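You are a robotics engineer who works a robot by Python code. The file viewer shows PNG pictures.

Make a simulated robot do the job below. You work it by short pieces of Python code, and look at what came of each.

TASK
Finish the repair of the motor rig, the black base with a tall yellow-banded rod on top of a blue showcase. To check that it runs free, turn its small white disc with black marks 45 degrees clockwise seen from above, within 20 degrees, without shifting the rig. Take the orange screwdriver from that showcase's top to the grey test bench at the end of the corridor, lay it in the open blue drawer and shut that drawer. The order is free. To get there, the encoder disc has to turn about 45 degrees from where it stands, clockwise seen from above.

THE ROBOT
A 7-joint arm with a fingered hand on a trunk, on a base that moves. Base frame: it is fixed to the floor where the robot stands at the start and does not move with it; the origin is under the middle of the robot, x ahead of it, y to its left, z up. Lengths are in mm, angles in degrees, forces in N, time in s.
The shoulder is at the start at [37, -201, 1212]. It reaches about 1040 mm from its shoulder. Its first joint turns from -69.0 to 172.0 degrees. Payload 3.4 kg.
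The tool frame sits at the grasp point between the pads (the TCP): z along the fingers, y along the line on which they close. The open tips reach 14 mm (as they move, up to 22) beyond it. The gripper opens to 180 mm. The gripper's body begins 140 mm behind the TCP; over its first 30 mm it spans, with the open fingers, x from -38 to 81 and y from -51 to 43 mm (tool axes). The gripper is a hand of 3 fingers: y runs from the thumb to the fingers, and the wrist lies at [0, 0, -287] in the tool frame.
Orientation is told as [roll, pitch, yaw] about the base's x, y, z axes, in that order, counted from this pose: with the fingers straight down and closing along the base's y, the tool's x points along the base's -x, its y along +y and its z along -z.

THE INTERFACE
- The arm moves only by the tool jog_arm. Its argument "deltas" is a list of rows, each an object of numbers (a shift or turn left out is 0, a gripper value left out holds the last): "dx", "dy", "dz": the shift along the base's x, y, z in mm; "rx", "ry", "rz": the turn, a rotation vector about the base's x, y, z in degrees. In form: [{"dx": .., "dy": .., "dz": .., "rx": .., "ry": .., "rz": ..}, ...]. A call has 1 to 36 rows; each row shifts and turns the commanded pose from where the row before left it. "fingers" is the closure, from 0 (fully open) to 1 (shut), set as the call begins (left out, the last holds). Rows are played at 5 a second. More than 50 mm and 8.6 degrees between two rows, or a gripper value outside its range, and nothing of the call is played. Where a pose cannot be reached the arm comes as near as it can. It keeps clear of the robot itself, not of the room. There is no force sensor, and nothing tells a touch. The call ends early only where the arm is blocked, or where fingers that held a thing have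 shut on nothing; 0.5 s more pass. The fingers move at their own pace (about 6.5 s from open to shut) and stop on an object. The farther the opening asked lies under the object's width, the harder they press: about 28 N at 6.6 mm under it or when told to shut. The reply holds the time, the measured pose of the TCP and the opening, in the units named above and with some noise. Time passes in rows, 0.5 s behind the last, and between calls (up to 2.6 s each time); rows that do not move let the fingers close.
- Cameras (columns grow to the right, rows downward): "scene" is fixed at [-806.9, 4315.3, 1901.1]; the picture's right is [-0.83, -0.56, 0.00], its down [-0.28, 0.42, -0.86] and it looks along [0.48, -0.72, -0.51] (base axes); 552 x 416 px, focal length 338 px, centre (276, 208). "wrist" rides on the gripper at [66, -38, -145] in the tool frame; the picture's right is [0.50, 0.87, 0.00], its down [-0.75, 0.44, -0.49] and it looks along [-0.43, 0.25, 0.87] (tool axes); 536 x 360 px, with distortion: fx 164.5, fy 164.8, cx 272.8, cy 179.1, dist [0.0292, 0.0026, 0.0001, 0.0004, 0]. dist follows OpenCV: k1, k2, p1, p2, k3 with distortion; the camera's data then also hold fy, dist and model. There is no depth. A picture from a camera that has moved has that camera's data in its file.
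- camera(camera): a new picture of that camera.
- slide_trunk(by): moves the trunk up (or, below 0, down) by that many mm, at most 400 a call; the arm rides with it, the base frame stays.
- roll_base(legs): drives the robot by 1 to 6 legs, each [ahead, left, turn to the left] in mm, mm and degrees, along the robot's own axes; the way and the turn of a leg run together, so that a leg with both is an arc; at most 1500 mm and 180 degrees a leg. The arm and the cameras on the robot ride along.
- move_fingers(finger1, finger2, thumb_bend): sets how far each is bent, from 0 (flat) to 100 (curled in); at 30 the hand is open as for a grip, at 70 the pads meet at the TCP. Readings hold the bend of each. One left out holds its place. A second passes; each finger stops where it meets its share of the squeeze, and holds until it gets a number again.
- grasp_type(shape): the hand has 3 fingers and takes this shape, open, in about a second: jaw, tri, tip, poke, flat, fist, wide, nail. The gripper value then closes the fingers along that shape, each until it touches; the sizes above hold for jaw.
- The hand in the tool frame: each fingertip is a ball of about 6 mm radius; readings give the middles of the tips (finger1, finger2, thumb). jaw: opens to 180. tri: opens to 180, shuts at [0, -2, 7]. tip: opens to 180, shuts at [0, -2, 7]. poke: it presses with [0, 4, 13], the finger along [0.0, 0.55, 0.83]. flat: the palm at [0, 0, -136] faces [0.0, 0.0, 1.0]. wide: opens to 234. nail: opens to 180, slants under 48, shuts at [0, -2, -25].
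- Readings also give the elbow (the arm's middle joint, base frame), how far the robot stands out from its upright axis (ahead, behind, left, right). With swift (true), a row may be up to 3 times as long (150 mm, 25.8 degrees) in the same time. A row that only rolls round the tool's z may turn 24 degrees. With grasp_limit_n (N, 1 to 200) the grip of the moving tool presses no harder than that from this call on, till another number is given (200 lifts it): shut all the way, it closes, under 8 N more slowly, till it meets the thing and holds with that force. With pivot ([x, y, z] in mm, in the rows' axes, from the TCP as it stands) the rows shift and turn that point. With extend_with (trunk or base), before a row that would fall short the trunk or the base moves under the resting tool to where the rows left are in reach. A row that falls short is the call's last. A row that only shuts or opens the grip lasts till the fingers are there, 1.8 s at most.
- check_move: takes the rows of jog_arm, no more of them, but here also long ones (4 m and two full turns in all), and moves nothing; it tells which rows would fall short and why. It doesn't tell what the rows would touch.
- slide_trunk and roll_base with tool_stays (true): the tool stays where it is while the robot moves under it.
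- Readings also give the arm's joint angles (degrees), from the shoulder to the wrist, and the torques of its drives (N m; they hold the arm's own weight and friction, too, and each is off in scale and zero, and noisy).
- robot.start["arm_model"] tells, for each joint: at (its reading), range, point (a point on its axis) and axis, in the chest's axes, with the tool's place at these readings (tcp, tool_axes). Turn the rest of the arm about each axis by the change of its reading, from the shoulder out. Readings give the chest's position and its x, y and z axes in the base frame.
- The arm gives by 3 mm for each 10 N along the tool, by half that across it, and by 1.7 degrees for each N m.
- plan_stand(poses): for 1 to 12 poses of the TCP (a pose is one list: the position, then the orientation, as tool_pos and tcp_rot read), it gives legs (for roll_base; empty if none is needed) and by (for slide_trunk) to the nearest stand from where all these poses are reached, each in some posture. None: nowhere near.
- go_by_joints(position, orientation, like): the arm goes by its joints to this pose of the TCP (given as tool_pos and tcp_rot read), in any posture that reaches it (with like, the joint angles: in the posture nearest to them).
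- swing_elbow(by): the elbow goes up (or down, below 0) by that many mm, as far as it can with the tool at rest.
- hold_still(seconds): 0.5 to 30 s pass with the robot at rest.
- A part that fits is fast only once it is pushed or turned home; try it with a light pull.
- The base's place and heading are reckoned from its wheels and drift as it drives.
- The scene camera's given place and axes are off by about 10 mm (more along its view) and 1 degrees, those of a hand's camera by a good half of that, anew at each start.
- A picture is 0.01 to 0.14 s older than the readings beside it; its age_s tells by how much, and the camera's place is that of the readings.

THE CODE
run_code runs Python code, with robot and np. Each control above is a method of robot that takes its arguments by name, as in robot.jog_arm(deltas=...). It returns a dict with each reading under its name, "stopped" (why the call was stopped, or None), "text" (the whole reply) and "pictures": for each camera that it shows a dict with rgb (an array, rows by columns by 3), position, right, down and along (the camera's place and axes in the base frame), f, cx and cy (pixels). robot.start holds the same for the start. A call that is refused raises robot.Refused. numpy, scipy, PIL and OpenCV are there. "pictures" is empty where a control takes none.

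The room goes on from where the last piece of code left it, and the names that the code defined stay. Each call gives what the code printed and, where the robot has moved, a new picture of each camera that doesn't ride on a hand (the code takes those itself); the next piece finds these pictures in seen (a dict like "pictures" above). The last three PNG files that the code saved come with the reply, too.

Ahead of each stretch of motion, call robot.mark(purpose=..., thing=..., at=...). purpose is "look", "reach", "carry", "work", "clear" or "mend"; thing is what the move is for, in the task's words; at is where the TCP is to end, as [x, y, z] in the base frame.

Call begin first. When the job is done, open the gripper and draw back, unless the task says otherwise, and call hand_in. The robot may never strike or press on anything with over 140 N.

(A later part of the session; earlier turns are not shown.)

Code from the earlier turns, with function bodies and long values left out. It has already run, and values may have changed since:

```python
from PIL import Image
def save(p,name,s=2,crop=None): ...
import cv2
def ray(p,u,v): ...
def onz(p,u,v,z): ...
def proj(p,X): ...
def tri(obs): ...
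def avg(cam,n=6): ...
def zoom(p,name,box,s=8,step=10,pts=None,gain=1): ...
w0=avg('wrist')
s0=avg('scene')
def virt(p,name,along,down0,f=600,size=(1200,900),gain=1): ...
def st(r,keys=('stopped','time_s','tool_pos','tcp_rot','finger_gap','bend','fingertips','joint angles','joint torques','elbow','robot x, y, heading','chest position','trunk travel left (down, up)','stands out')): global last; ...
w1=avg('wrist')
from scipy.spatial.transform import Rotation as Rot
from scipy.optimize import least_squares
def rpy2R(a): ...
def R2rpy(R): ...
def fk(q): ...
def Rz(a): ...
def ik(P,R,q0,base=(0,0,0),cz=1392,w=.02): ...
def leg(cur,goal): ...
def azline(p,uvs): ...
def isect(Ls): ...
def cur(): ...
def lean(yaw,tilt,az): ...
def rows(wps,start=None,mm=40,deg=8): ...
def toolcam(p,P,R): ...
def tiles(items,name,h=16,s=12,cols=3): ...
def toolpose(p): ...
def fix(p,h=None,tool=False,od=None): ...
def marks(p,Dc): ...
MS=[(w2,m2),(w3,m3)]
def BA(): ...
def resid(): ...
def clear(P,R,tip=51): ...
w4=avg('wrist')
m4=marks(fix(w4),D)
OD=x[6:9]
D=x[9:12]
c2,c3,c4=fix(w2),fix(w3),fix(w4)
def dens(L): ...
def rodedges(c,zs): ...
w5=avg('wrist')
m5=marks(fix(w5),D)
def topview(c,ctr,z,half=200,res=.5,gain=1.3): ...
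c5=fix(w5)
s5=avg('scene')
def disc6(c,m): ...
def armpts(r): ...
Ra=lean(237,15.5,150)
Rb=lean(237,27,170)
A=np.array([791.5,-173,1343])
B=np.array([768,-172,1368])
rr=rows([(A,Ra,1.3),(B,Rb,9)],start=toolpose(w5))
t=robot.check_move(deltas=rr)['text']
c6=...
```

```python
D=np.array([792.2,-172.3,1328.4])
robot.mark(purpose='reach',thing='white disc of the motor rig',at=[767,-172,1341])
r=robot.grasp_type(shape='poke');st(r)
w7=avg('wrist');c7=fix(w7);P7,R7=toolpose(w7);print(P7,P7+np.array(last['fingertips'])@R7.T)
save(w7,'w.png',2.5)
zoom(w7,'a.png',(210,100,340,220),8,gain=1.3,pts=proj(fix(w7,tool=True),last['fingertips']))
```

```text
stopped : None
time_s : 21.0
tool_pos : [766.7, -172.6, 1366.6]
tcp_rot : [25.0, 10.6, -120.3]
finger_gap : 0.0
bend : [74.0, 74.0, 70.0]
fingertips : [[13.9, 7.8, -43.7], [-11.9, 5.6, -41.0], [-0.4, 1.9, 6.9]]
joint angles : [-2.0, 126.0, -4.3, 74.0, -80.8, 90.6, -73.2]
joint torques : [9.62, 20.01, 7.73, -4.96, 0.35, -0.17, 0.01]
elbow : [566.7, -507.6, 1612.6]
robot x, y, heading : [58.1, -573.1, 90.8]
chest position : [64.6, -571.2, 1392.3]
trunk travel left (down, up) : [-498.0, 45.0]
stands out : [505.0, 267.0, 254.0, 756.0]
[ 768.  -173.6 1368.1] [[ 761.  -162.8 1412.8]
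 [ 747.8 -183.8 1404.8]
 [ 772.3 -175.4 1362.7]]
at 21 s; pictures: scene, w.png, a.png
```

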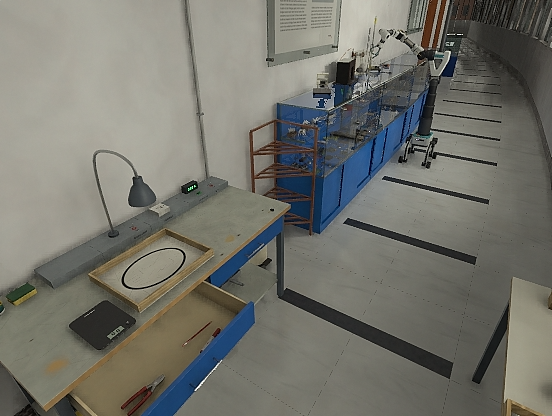

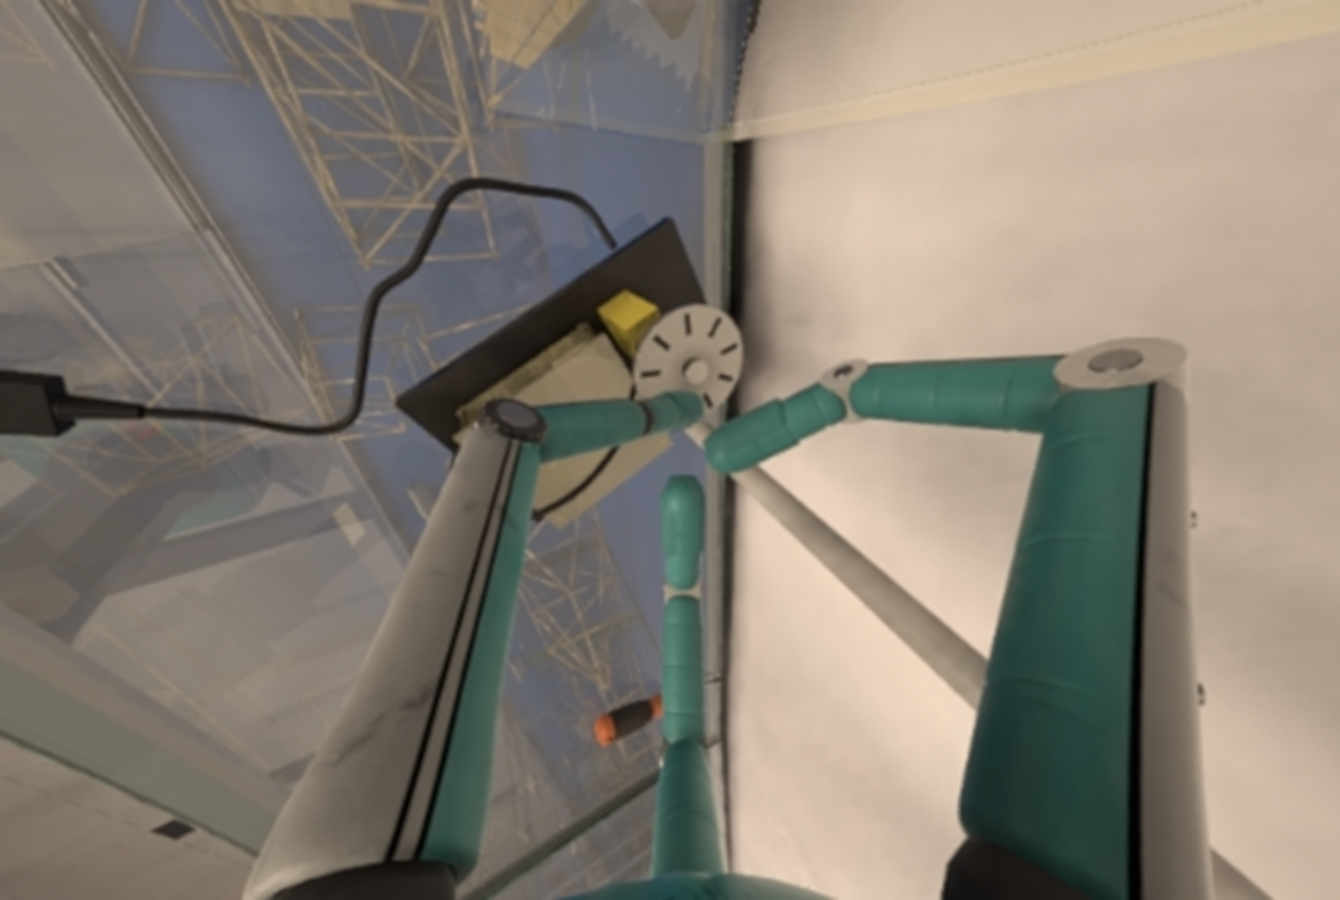

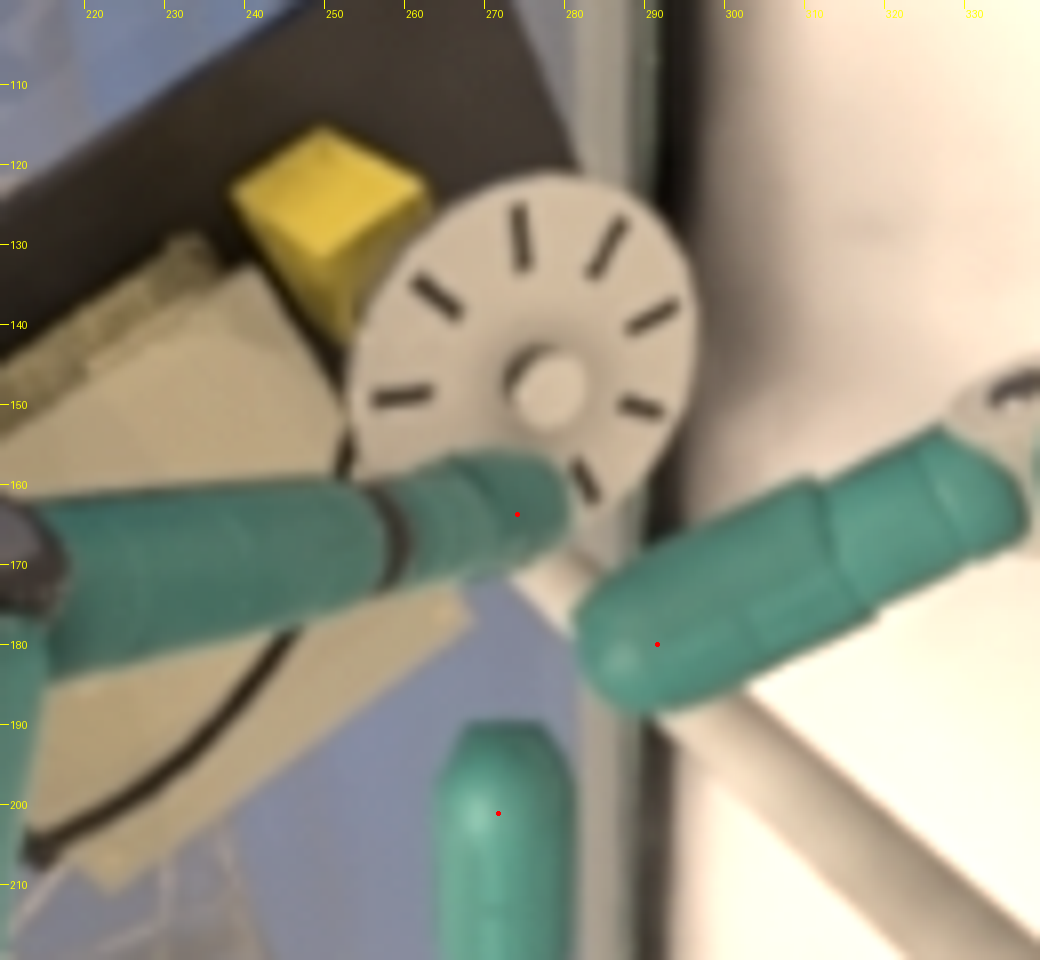

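```python
tipw=lambda w:(lambda P,R:P+R@np.array(last['fingertips'][2]))(*toolpose(w))
def arc(a,r=21,z=1334.5,c=None):
    c=D if c is None else c
    return np.array([c[0]+r*np.cos(np.radians(a)),c[1]+r*np.sin(np.radians(a)),z])
def drows(pts): return [dict(zip(('dx','dy','dz'),map(float,b-a))) for a,b in zip(pts,pts[1:])]
def disc4(c,m):
    def f(a):
        an=np.radians(a[3]+40*m['k']);return (proj(c,a[:3]+22*np.c_[np.cos(an),np.sin(an),0*an])-m['uv']).ravel()
    s=least_squares(f,np.r_[D,m['ph']],loss='soft_l1',f_scale=.15);return s.x,round(s.fun.std(),2)
T=tipw(w7);E=arc(185)
robot.mark(purpose='reach',thing='white disc of the motor rig',at=(P7+E-T).tolist())
r=robot.jog_arm(deltas=drows([T+(E-T)*f for f in(0,.25,.5,.7,.84,.93,1)]));st(r)
w8=avg('wrist');c8=fix(w8);print('tip',tipw(w8),E)
m8=marks(c8,D);print(m8['a'],disc4(c8,m8),disc6(c8,m8))
zoom(w8,'a.png',(210,100,340,220),8,gain=1.3,pts=proj(fix(w8,tool=True),last['fingertips']))
```

```text
stopped : None
time_s : 22.5
tool_pos : [765.8, -170.9, 1340.9]
tcp_rot : [25.0, 10.6, -120.3]
finger_gap : 0.0
bend : [75.0, 75.0, 70.0]
fingertips : [[13.0, 6.9, -45.9], [-13.1, 8.0, -46.8], [0.1, 1.4, 7.0]]
joint angles : [-2.2, 124.5, -5.5, 76.4, -82.0, 88.6, -70.9]
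joint torques : [8.98, 18.76, 6.98, -4.76, 0.31, -0.2, 0.1]
elbow : [575.6, -507.2, 1608.5]
robot x, y, heading : [58.1, -573.1, 90.8]
chest position : [64.2, -571.4, 1392.4]
trunk travel left (down, up) : [-498.0, 45.0]
stands out : [506.0, 267.0, 254.0, 756.0]
tip [ 771.2 -172.7 1335.8] [ 771.3 -174.1 1334.5]
[-103.7  -25.4   14.9   55.7   97.   138.2] (array([ 794.4, -173.9, 1325.5,   16.5]), np.float64(0.24)) (array([ 796. , -175. , 1323. ,    0.2,   -2. ,   16.7]), np.float64(0.15))
at 23 s; pictures: scene, a.png
```

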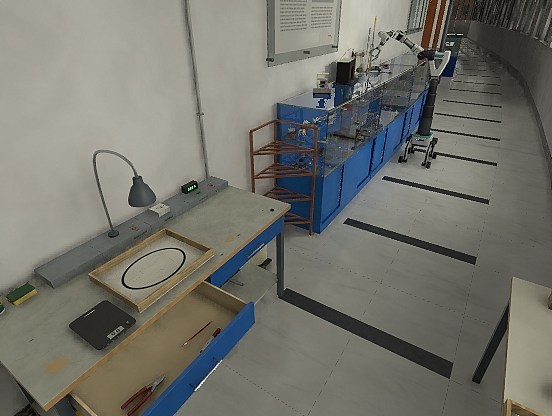

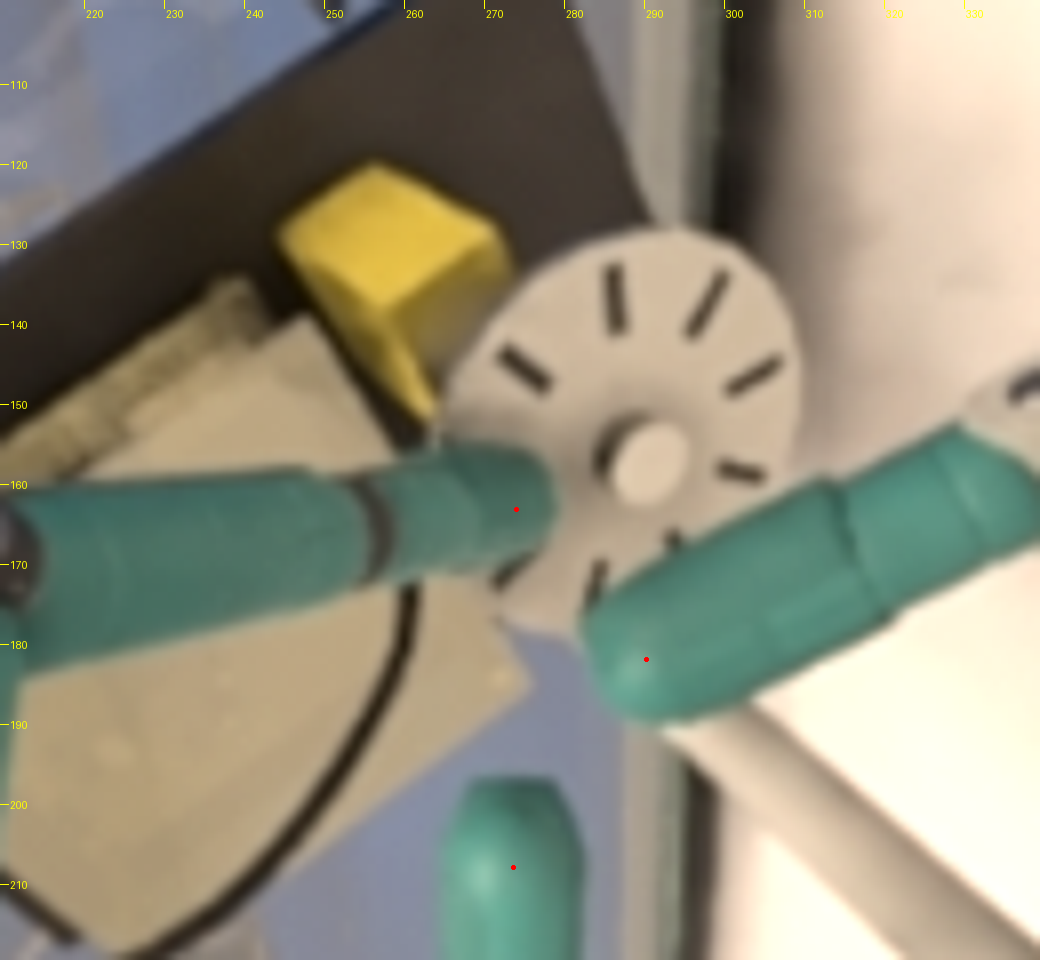

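```python
def phase(c,Dc,ks=(0,1,2)):
    m=marks(c,Dc);out=np.array([onz(c,u,v,Dc[2])[:2] for u,v in m['uv']]);return m
T=tipw(w8);zc=T[2]-3
pts=[T,arc(181,21,zc+1),arc(181,21,zc)]+[arc(a,21,zc) for a in np.linspace(181,158,5)[1:]]
robot.mark(purpose='work',thing='white disc of the motor rig',at=(toolpose(w8)[0]+pts[-1]-T).tolist())
r=robot.jog_arm(deltas=drows(pts));st(r)
w9=avg('wrist');c9=fix(w9);print('tip',tipw(w9),pts[-1])
zoom(w9,'a.png',(210,100,340,220),8,gain=1.3,pts=proj(fix(w9,tool=True),last['fingertips']))
Image.fromarray(np.hstack([topview(c,D,D[2],half=50,res=.2) for c in(c6,c8,c9)])).save('b.png')
m9=marks(c9,D);print(m9['c'],m9['a'],disc4(c9,m9))
```

```text
stopped : None
time_s : 24.4
tool_pos : [767.2, -163.4, 1339.0]
tcp_rot : [25.1, 10.7, -120.3]
finger_gap : 0.0
bend : [75.0, 75.0, 70.0]
fingertips : [[13.0, 6.9, -45.9], [-13.1, 8.0, -46.8], [0.1, 1.4, 7.0]]
joint angles : [-4.7, 124.7, -4.2, 74.6, -81.5, 87.9, -71.3]
joint torques : [6.57, 15.97, 5.58, -3.53, 0.92, -0.08, 0.06]
elbow : [570.5, -495.3, 1606.1]
robot x, y, heading : [58.1, -573.1, 90.8]
chest position : [61.6, -572.1, 1393.1]
trunk travel left (down, up) : [-498.0, 45.0]
stands out : [515.0, 266.0, 254.0, 756.0]
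tip [ 772.2 -164.2 1335. ] [ 772.7 -164.4 1332.8]
[ 792.3 -172. ] [-166.2 -125.8   -6.7   32.6   72.6  113.1] (array([ 792.9, -172.6, 1327.6,   -6.6]), np.float64(0.3))
at 24 s; pictures: scene, a.png, b.png
```

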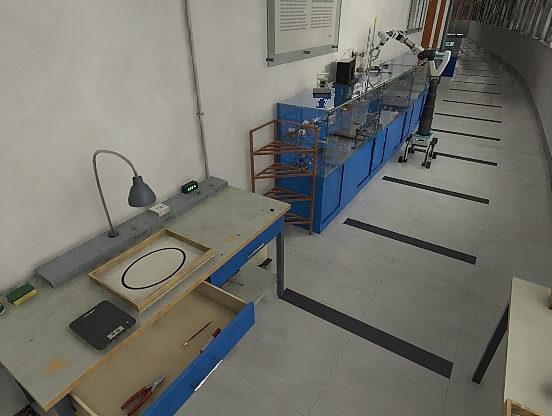

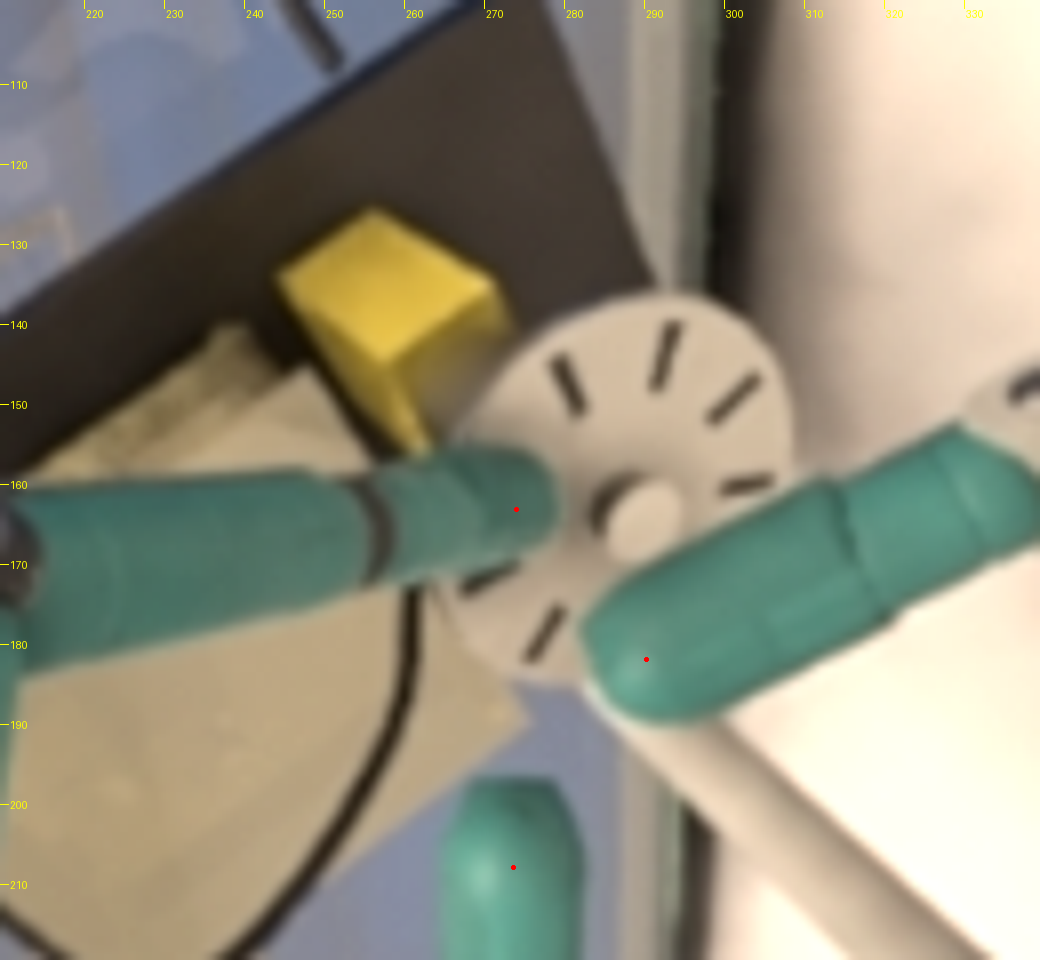

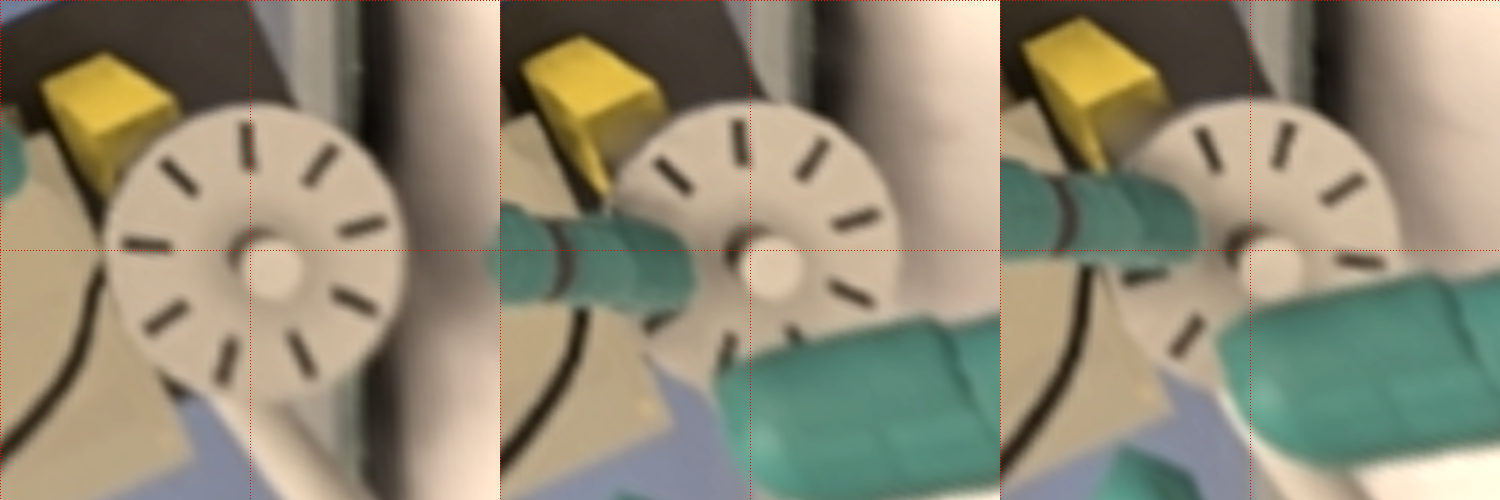

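```python
pts=[arc(a,21.3,zc) for a in np.linspace(158,134.5,5)]
robot.mark(purpose='work',thing='white disc of the motor rig',at=(toolpose(w9)[0]+pts[-1]-pts[0]).tolist())
r=robot.jog_arm(deltas=drows(pts));st(r)
w10=avg('wrist');c10=fix(w10);print('tip',tipw(w10),pts[-1])
Image.fromarray(np.hstack([topview(c,D,D[2],half=50,res=.2) for c in(c8,c9,c10)])).save('b.png')
m10=marks(c10,D);print(m10['c'],m10['a'],disc4(c10,m10))
c0_=fix(w0,od=OD)
print('sd',tri([(c0_,48,223),(c3,324,239.3),(c4,309,275)]))
print('tip',tri([(c3,358.5,229.8),(c0_,33.5,246.5)]),onz(c3,358.5,229.8,1212))
zoom(w4,'a.png',(285,250,360,295),14,gain=1.4)
```

```text
stopped : None
time_s : 25.9
tool_pos : [772.6, -155.8, 1340.7]
tcp_rot : [25.2, 10.7, -120.3]
finger_gap : 0.0
bend : [75.0, 75.0, 70.0]
fingertips : [[13.0, 6.9, -45.9], [-13.1, 8.0, -46.8], [-0.6, -0.7, 7.0]]
joint angles : [-6.9, 125.0, -3.0, 72.5, -81.0, 87.5, -72.2]
joint torques : [6.99, 15.27, 4.97, -2.8, 1.06, -0.07, 0.07]
elbow : [575.2, -489.9, 1604.5]
robot x, y, heading : [58.1, -573.1, 90.8]
chest position : [61.6, -572.2, 1393.1]
trunk travel left (down, up) : [-498.0, 45.0]
stands out : [522.0, 266.0, 254.0, 762.0]
tip [ 774.8 -155.4 1334.3] [ 777.3 -157.1 1332.8]
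[ 791.6 -170.8] [-152.2 -112.4    7.8   47.7   87.7] (array([ 792.8, -172.1, 1326.4,    7.7]), np.float64(0.02))
sd (array([ 749.6, -703.6, 1217. ]), [2.9, 3.6, 2.3])
tip (array([ 896.9, -754.4, 1204.4]), [0.9, 0.9]) [ 892.3 -741.2 1212. ]
at 26 s; pictures: scene, b.png, a.png
```

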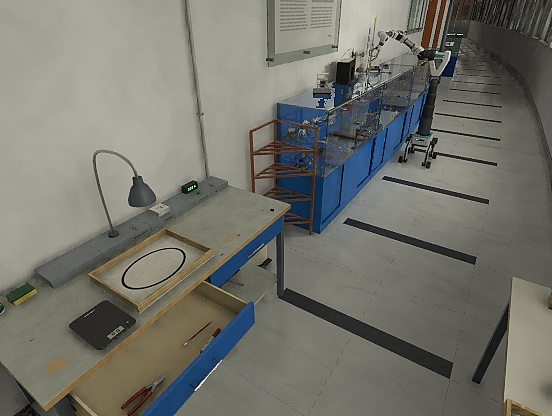

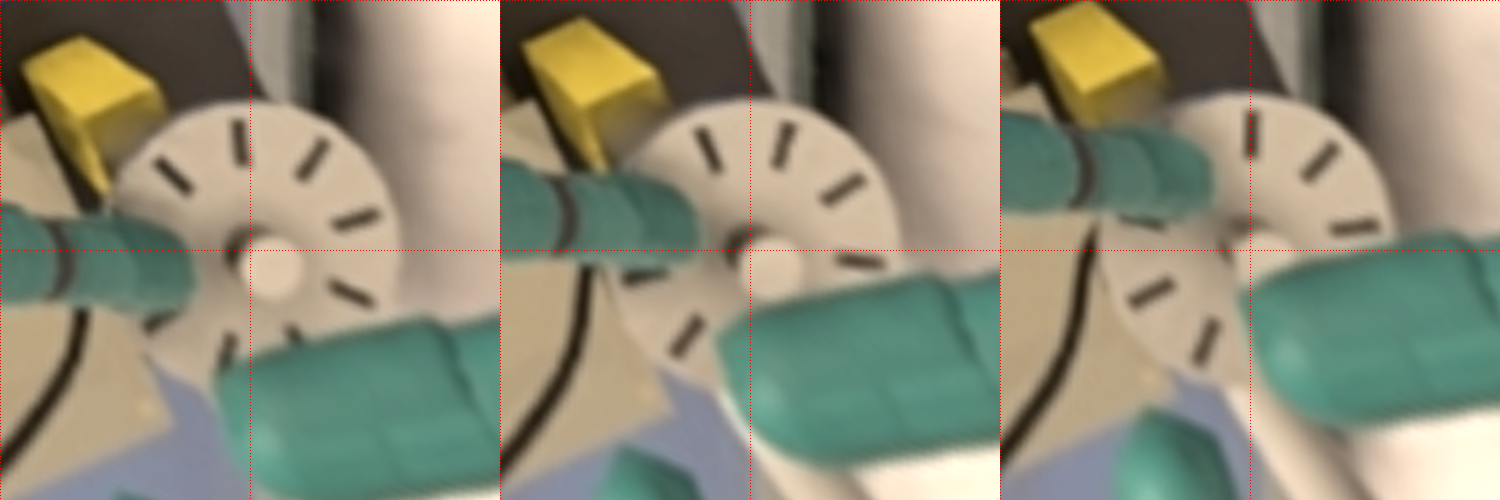

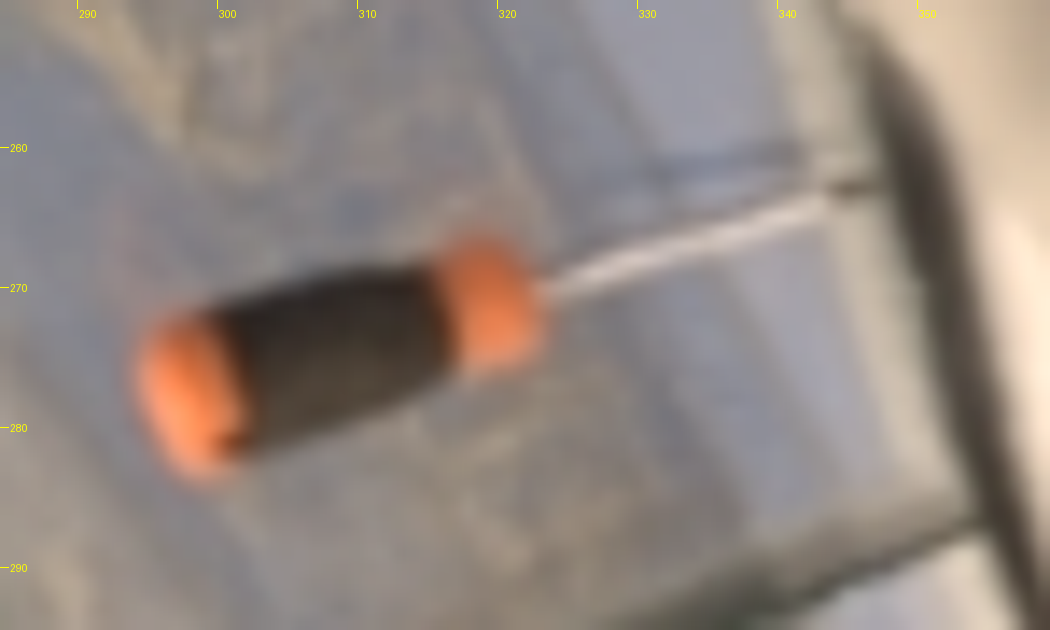

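```python
P10,R10=toolpose(w10)
S=np.array([750,-706,1215.])
for y in (161,221,101):
    Rs=rpy2R([0,0,y])
    wp=[(P10+[0,0,14],R10,7),([700,-200,1410],R10),([685,-380,1400],lean((237+y)/2+15,18,170)),(S+[0,0,110],Rs),(S,Rs)]
    rr=rows(wp,start=(P10,R10));print(y,len(rr),robot.check_move(deltas=rr)['text'])
q=np.array(last['joint angles']);p,R=P10,R10
Rs=rpy2R([0,0,161]);wp=[(P10+[0,0,14],R10,7),([700,-200,1410],R10),([685,-380,1400],lean(214,18,170)),(S+[0,0,110],Rs),(S,Rs)]
def sim(rr,p,R,q,base,cz=1392,every=2):
    for i,d in enumerate(rr):
        p=p+[d.get(k,0) for k in('dx','dy','dz')];R=Rot.from_rotvec([d.get(k,0) for k in('rx','ry','rz')],degrees=True).as_matrix()@R
        q,e,el=ik(p,R,q,base,cz,w=.1)
        if i%every==every-1 or i==len(rr)-1:print(i+1,p,q,e,el)
    return q
sim(rows(wp,start=(P10,R10)),P10,R10,q,last['robot x, y, heading'])
```

```text
161 22 would fall short: row 17, 18, 19 (row 17: joint 2, 6 at its end (1 is at the shoulder); short by 8.0 mm and 1.0 degrees; another posture of the arm reaches the last pose; with extend_with the robot looks for a place from which the rows are in reach)
fingertips at the last pose, as now bent (base frame): [[761.0, -717.0, 1256.0], [736.0, -710.0, 1256.0], [751.0, -706.0, 1202.0]]
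221 22 would fall short: row 17, 18, 19 (row 17: joint 2, 6 at its end (1 is at the shoulder); short by 10.0 mm and 1.0 degrees; another posture of the arm reaches the last pose; with extend_with the robot looks for a place from which the rows are in reach)
fingertips at the last pose, as now bent (base frame): [[765.0, -703.0, 1256.0], [746.0, -721.0, 1256.0], [750.0, -706.0, 1202.0]]
101 26 would fall short: row 21, 22, 23 (row 21: joint 2, 6 at its end (1 is at the shoulder); short by 20.0 mm and 5.0 degrees; another posture of the arm reaches the last pose; with extend_with the robot looks for a place from which the rows are in reach)
fingertips at the last pose, as now bent (base frame): [[747.0, -721.0, 1256.0], [741.0, -695.0, 1256.0], [752.0, -706.0, 1202.0]]
2 [ 772.4 -154.8 1354.9] [ -7.4 125.4  -2.6  70.4 -80.2  88.2 -73.9] 0.0 [ 573.5 -485.7 1608.3]
4 [ 724.1 -184.9 1391.6] [  1.6 128.4  -4.7  79.4 -79.   93.  -69.6] 0.0 [ 562.9 -520.8 1630. ]
6 [ 697. -236. 1408.] [ 13.3 129.8 -10.7  87.3 -77.   96.5 -63.7] 0.0 [ 559.6 -571.1 1635.2]
8 [ 691. -308. 1404.] [ 29.1 132.  -22.9  94.6 -74.6  97.7 -57.2] 0.0 [ 555.4 -641.3 1623.9]
10 [ 685. -380. 1400.] [ 43.7 136.1 -33.4 100.1 -72.9  99.6 -52.6] 0.0 [ 541.7 -710.2 1602.8]
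12 [ 699.4 -452.4 1383.3] [ 55.2 139.7 -43.5 100.6 -73.9 102.5 -49. ] 0.0 [ 528.6 -762.7 1571.1]
14 [ 713.9 -524.9 1366.7] [ 65.4 143.5 -51.1  98.6 -76.3 106.5 -46.7] 0.1 [ 512.4 -806.3 1533.5]
16 [ 728.3 -597.3 1350. ] [ 74.1 147.  -56.3  94.  -80.  111.2 -45.8] 0.1 [ 495.8 -838.6 1494.5]
18 [ 742.8 -669.8 1333.3] [ 78.8 147.  -59.7  83.4 -84.7 115.  -46.4] 20.1 [ 496.8 -845.8 1468.3]
20 [ 750.  -706.  1288.3] [ 84.3 147.  -64.6  79.  -89.5 115.  -47.1] 29.6 [ 498.  -851.2 1437.1]
22 [ 750. -706. 1215.] [ 95.5 147.  -70.   82.9 -98.  115.  -46.7] 31.1 [ 499.  -853.2 1374.6]
at 28 s; pictures: scene
```

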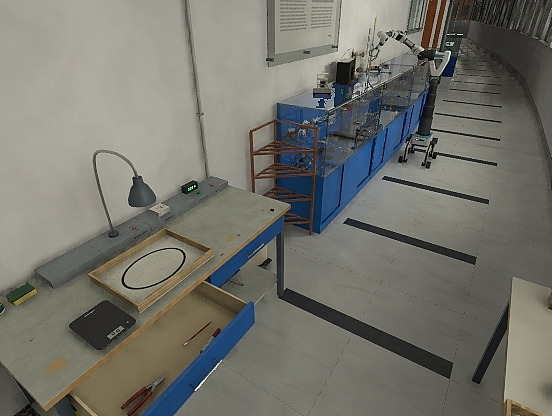

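```python
robot.mark(purpose='clear',thing='white disc of the motor rig',at=[695,-200,1415])
r=robot.jog_arm(deltas=rows([(P10+[0,0,8],R10,4.1),(P10+[-4,-2,26],R10),([695,-200,1415],R10,35)],start=(P10,R10)));st(r)
w11=avg('wrist');c11=fix(w11)
Image.fromarray(np.vstack([np.hstack([topview(c,D,D[2],half=50,res=.2) for c in(c3,c11)]),np.hstack([topview(c,(750,-200),1229,half=150,res=.6) for c in(c3,c11)])])).save('b.png')
m11=marks(c11,D);print(m11['c'],m11['a'],disc4(c11,m11))
save(w11,'w.png',2)
```

```text
stopped : None
time_s : 30.3
tool_pos : [694.2, -201.7, 1409.4]
tcp_rot : [25.3, 10.3, -120.6]
finger_gap : 0.0
bend : [75.0, 75.0, 70.0]
fingertips : [[13.0, 6.9, -45.9], [-13.1, 8.0, -46.8], [-0.6, -0.7, 7.0]]
joint angles : [5.0, 130.8, -4.1, 84.0, -77.4, 96.5, -66.7]
joint torques : [7.82, 18.39, 8.05, -5.92, 0.45, 0.01, -0.01]
elbow : [548.0, -537.8, 1644.5]
robot x, y, heading : [58.0, -573.2, 90.7]
chest position : [64.1, -570.3, 1391.9]
trunk travel left (down, up) : [-498.0, 45.0]
stands out : [479.0, 266.0, 254.0, 685.0]
[ 792.8 -171.6] [-154.8 -114.4  -74.5  -34.8    5.    45.    84.6  124.6  164.9] (array([ 794.7, -172.2, 1325.9,    5. ]), np.float64(0.11))
at 30 s; pictures: scene, b.png, w.png
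```

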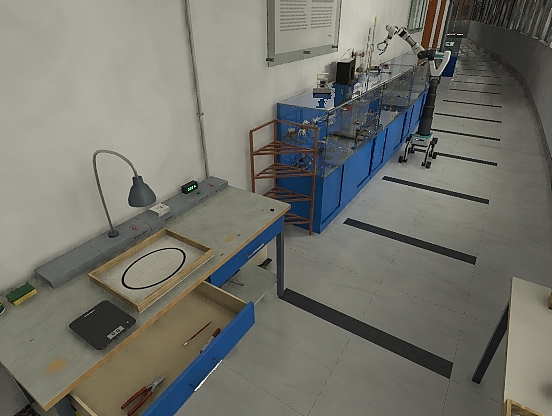

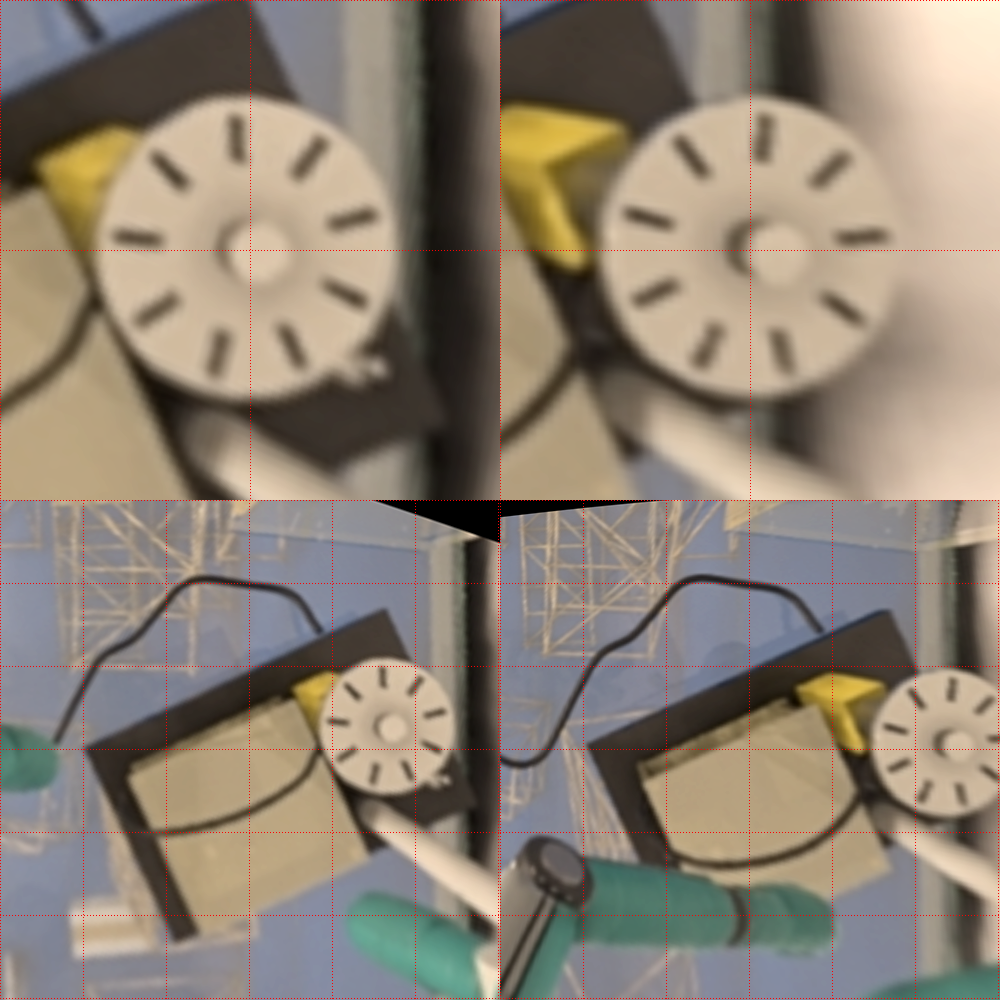

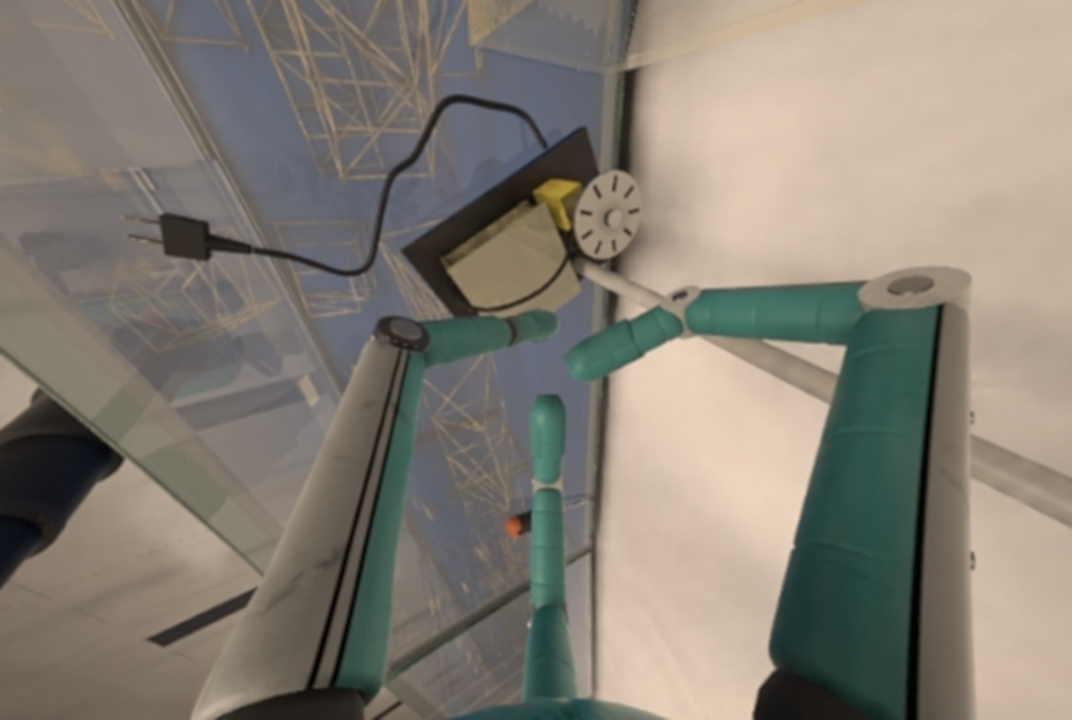

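```python
robot.mark(purpose='reach',thing='orange screwdriver',at=[700,-580,1410])
r=robot.roll_base(legs=[[-380,0,0]]);st(r,('stopped','robot x, y, heading'))
r=robot.grasp_type(shape='jaw');st(r)
w12=avg('wrist');c12=fix(w12);save(w12,'w.png',2.5)
Image.fromarray(topview(c12,(800,-700),1213,half=150,res=.3)).save('b.png')
```

```text
stopped : None
robot x, y, heading : [62.4, -952.8, 90.6]
stopped : None
time_s : 33.4
tool_pos : [699.0, -581.3, 1409.2]
tcp_rot : [25.3, 10.2, -120.7]
finger_gap : 178.4
bend : [31.0, 31.0, 30.0]
fingertips : [[82.1, 47.9, 6.7], [-81.4, 47.0, 7.8], [-0.2, -91.6, 8.6]]
joint angles : [5.0, 130.8, -4.0, 84.0, -77.3, 96.6, -66.7]
joint torques : [8.54, 17.78, 7.47, -5.11, 0.34, -0.03, 0.03]
elbow : [554.4, -915.4, 1643.0]
robot x, y, heading : [62.4, -952.7, 90.6]
chest position : [68.6, -950.0, 1391.6]
trunk travel left (down, up) : [-497.0, 45.0]
stands out : [479.0, 283.0, 254.0, 734.0]
at 33 s; pictures: scene, w.png, b.png
```

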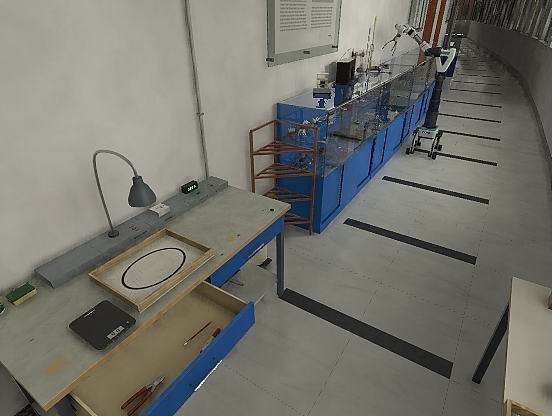

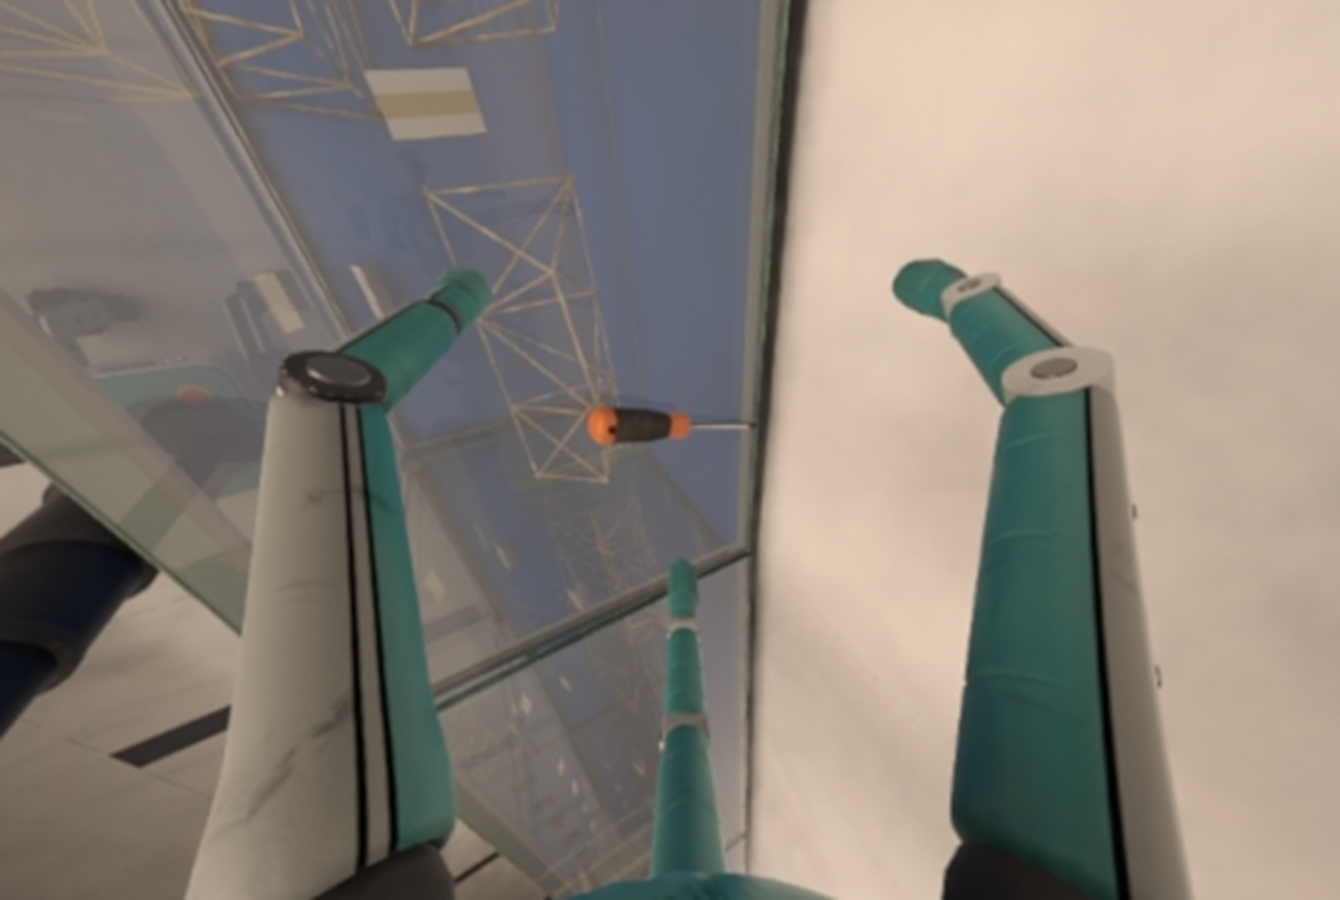

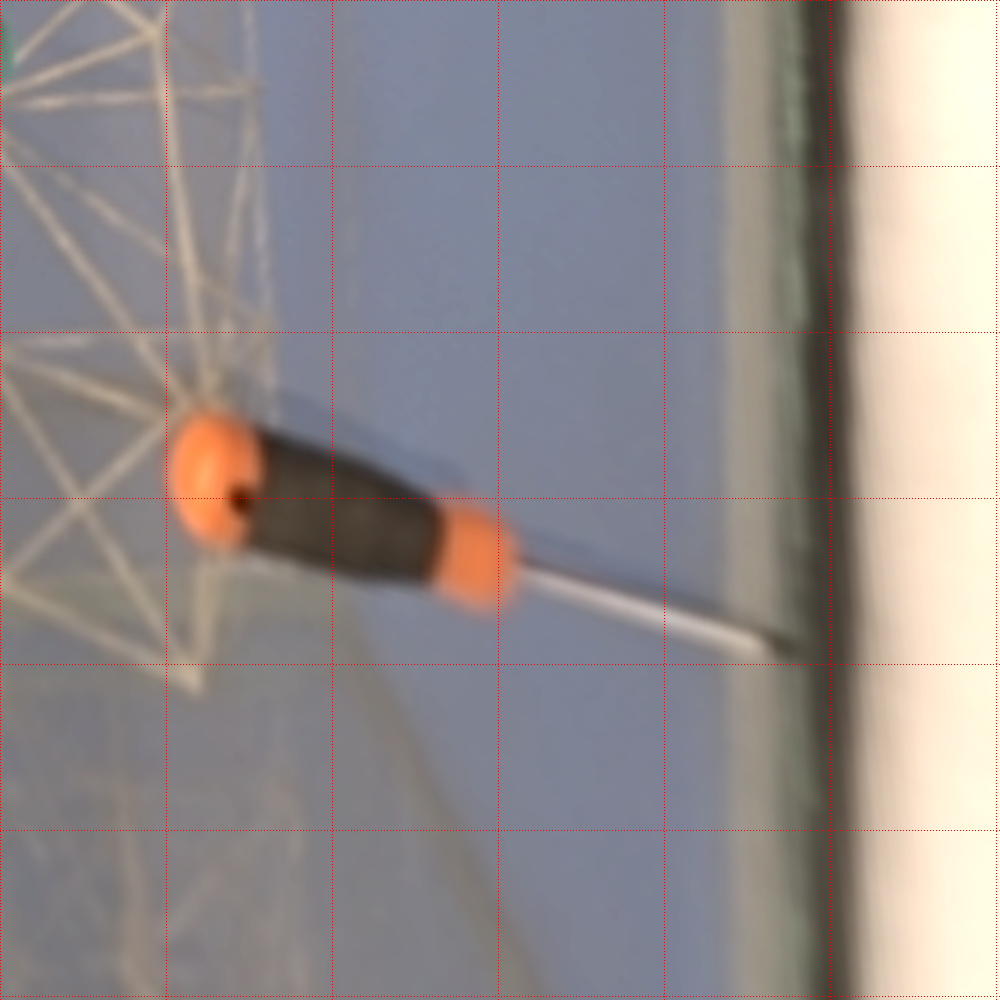

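```python
Rs=rpy2R([0,0,163.5]);S=np.array([750,-704,1213.]);G=S+Rs[:,1]*7.8
P12,R12=toolpose(w12)
t=robot.check_move(deltas=rows([(G+[0,0,65],Rs),(G,Rs),(G+[0,0,80],Rs)],start=(P12,R12)))['text'];print(t)
if t.startswith('every'):
    robot.mark(purpose='reach',thing='orange screwdriver',at=(G+[0,0,65]).tolist())
    r=robot.jog_arm(deltas=rows([(G+[0,0,65],Rs)],start=(P12,R12),deg=5.5),fingers=0.54,grasp_limit_n=20);st(r)
    w13=avg('wrist');c13=fix(w13);save(w13,'w.png',2.5);print(toolpose(w13)[0])
    Image.fromarray(topview(c13,(800,-700),1213,half=150,res=.3)).save('b.png')
```

```text
every row is in reach
fingertips at the last pose, as now bent (base frame): [[813.0, -779.0, 1285.0], [656.0, -733.0, 1285.0], [774.0, -622.0, 1283.0]]
stopped : None
time_s : 37.8
tool_pos : [747.2, -711.1, 1279.2]
tcp_rot : [0.2, 0.2, 163.4]
finger_gap : 82.5
bend : [52.0, 52.0, 52.0]
fingertips : [[41.4, 23.7, 6.9], [-42.0, 23.7, 7.5], [0.2, -47.7, 7.4]]
joint angles : [40.6, 124.3, -48.2, 84.3, -65.1, 90.4, -12.8]
joint torques : [0.69, 16.76, 9.47, -4.16, 0.8, -0.02, 0.06]
elbow : [594.2, -1039.0, 1553.9]
robot x, y, heading : [62.4, -952.7, 90.6]
chest position : [69.2, -952.8, 1390.6]
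trunk travel left (down, up) : [-497.0, 45.0]
stands out : [318.0, 284.0, 254.0, 794.0]
[ 746.4 -710.6 1279.5]
at 38 s; pictures: scene, w.png, b.png
```

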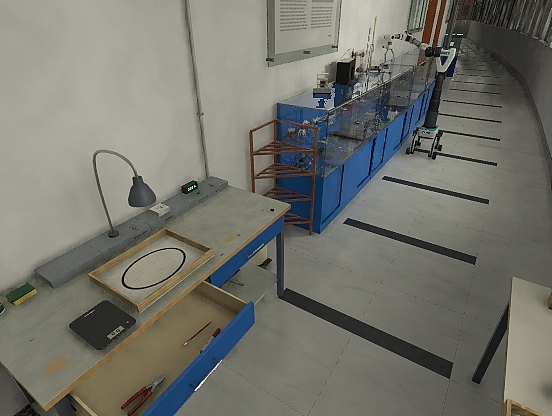

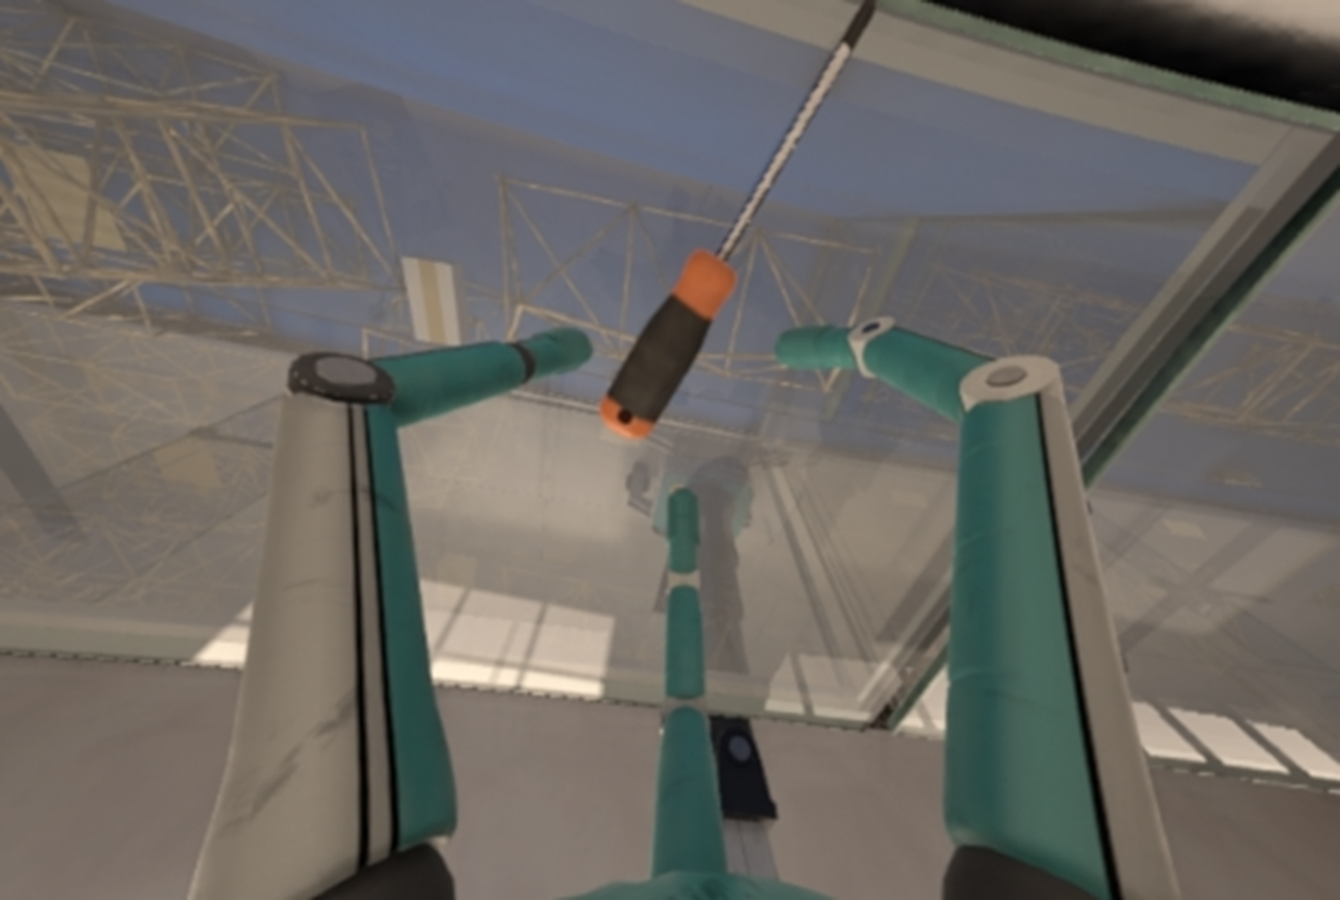

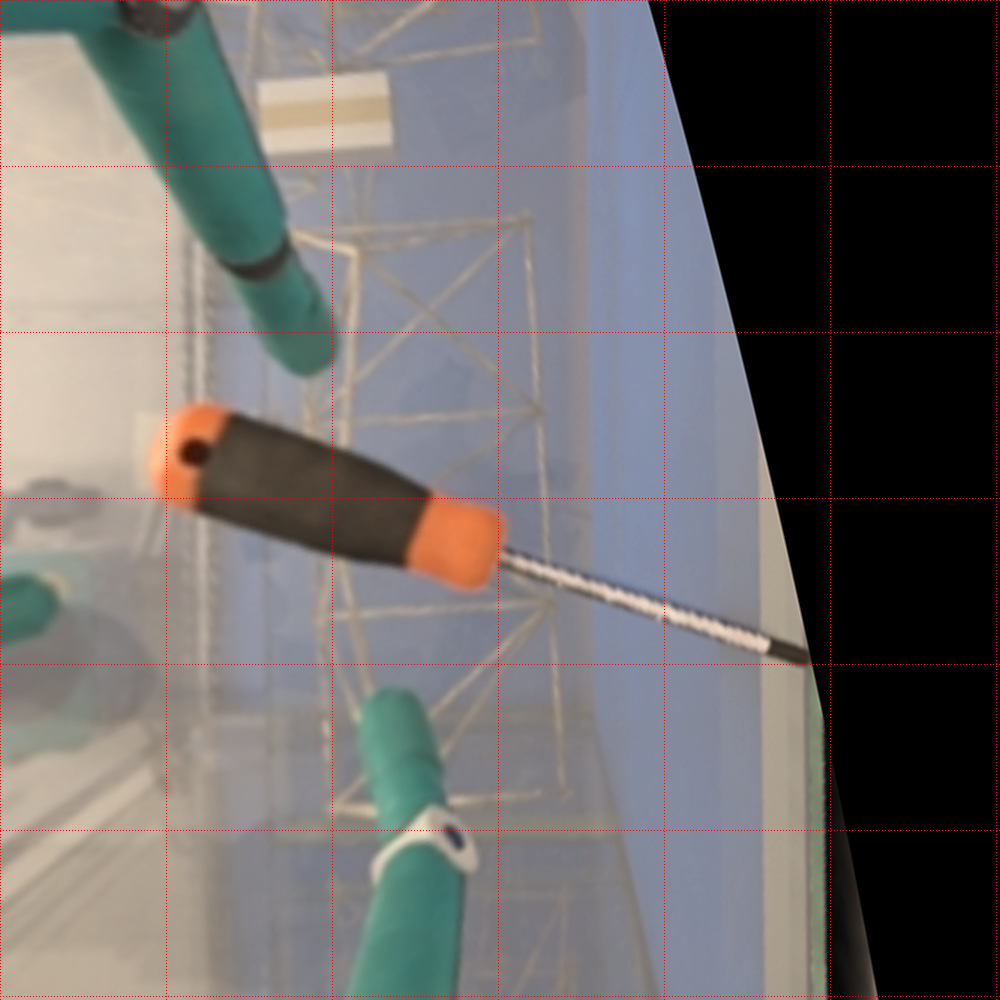

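```python
def tv(c,x,y): return (c,*proj(c,[650+x*.3,-550-y*.3,1213])[0])
print('black start',tri([tv(c12,765,642),tv(c13,768,646)]))
print('hole',tri([tv(c12,240,498),tv(c13,195,452)]))
print('collar',tri([tv(c12,476,556),tv(c13,458,541)]))
print('butt ball',tri([tv(c12,226,479),tv(c13,205,458)]))
Image.fromarray(np.hstack([topview(c,(770,-710),1217,half=100,res=.25) for c in(c12,c13)])).save('b.png')
c1_=fix(w1,od=OD)
print('cable',tri([(c3,241.5,62),(c4,198.5,102),(c6,184,73.5)]),'feet',tri([(c0_,239,256.5),(c1_,246,219.5)]))
print('case corner',tri([(c4,294,38),(c6,293.5,52),(c5,334,40),(c11,306,34)]))
```

```text
black start (array([ 881.2, -744.3, 1210.7]), [0.0, 0.0])
hole (array([ 717.3, -686.9, 1232.6]), [0.8, 0.8])
collar (array([ 788.6, -711.4, 1221.5]), [0.2, 0.2])
butt ball (array([ 715.6, -687.9, 1222.4]), [0.3, 0.3])
cable (array([ 717.4,  -96. , 1213.2]), [1.7, 1.9, 2.3]) feet (array([ 677.4, -206.8, 1196. ]), [0.1, 0.1])
case corner (array([ 903.1,  -70.4, 1178.8]), [1.2, 6.9, 0.1, 5.9])
at 38 s; pictures: b.png
```

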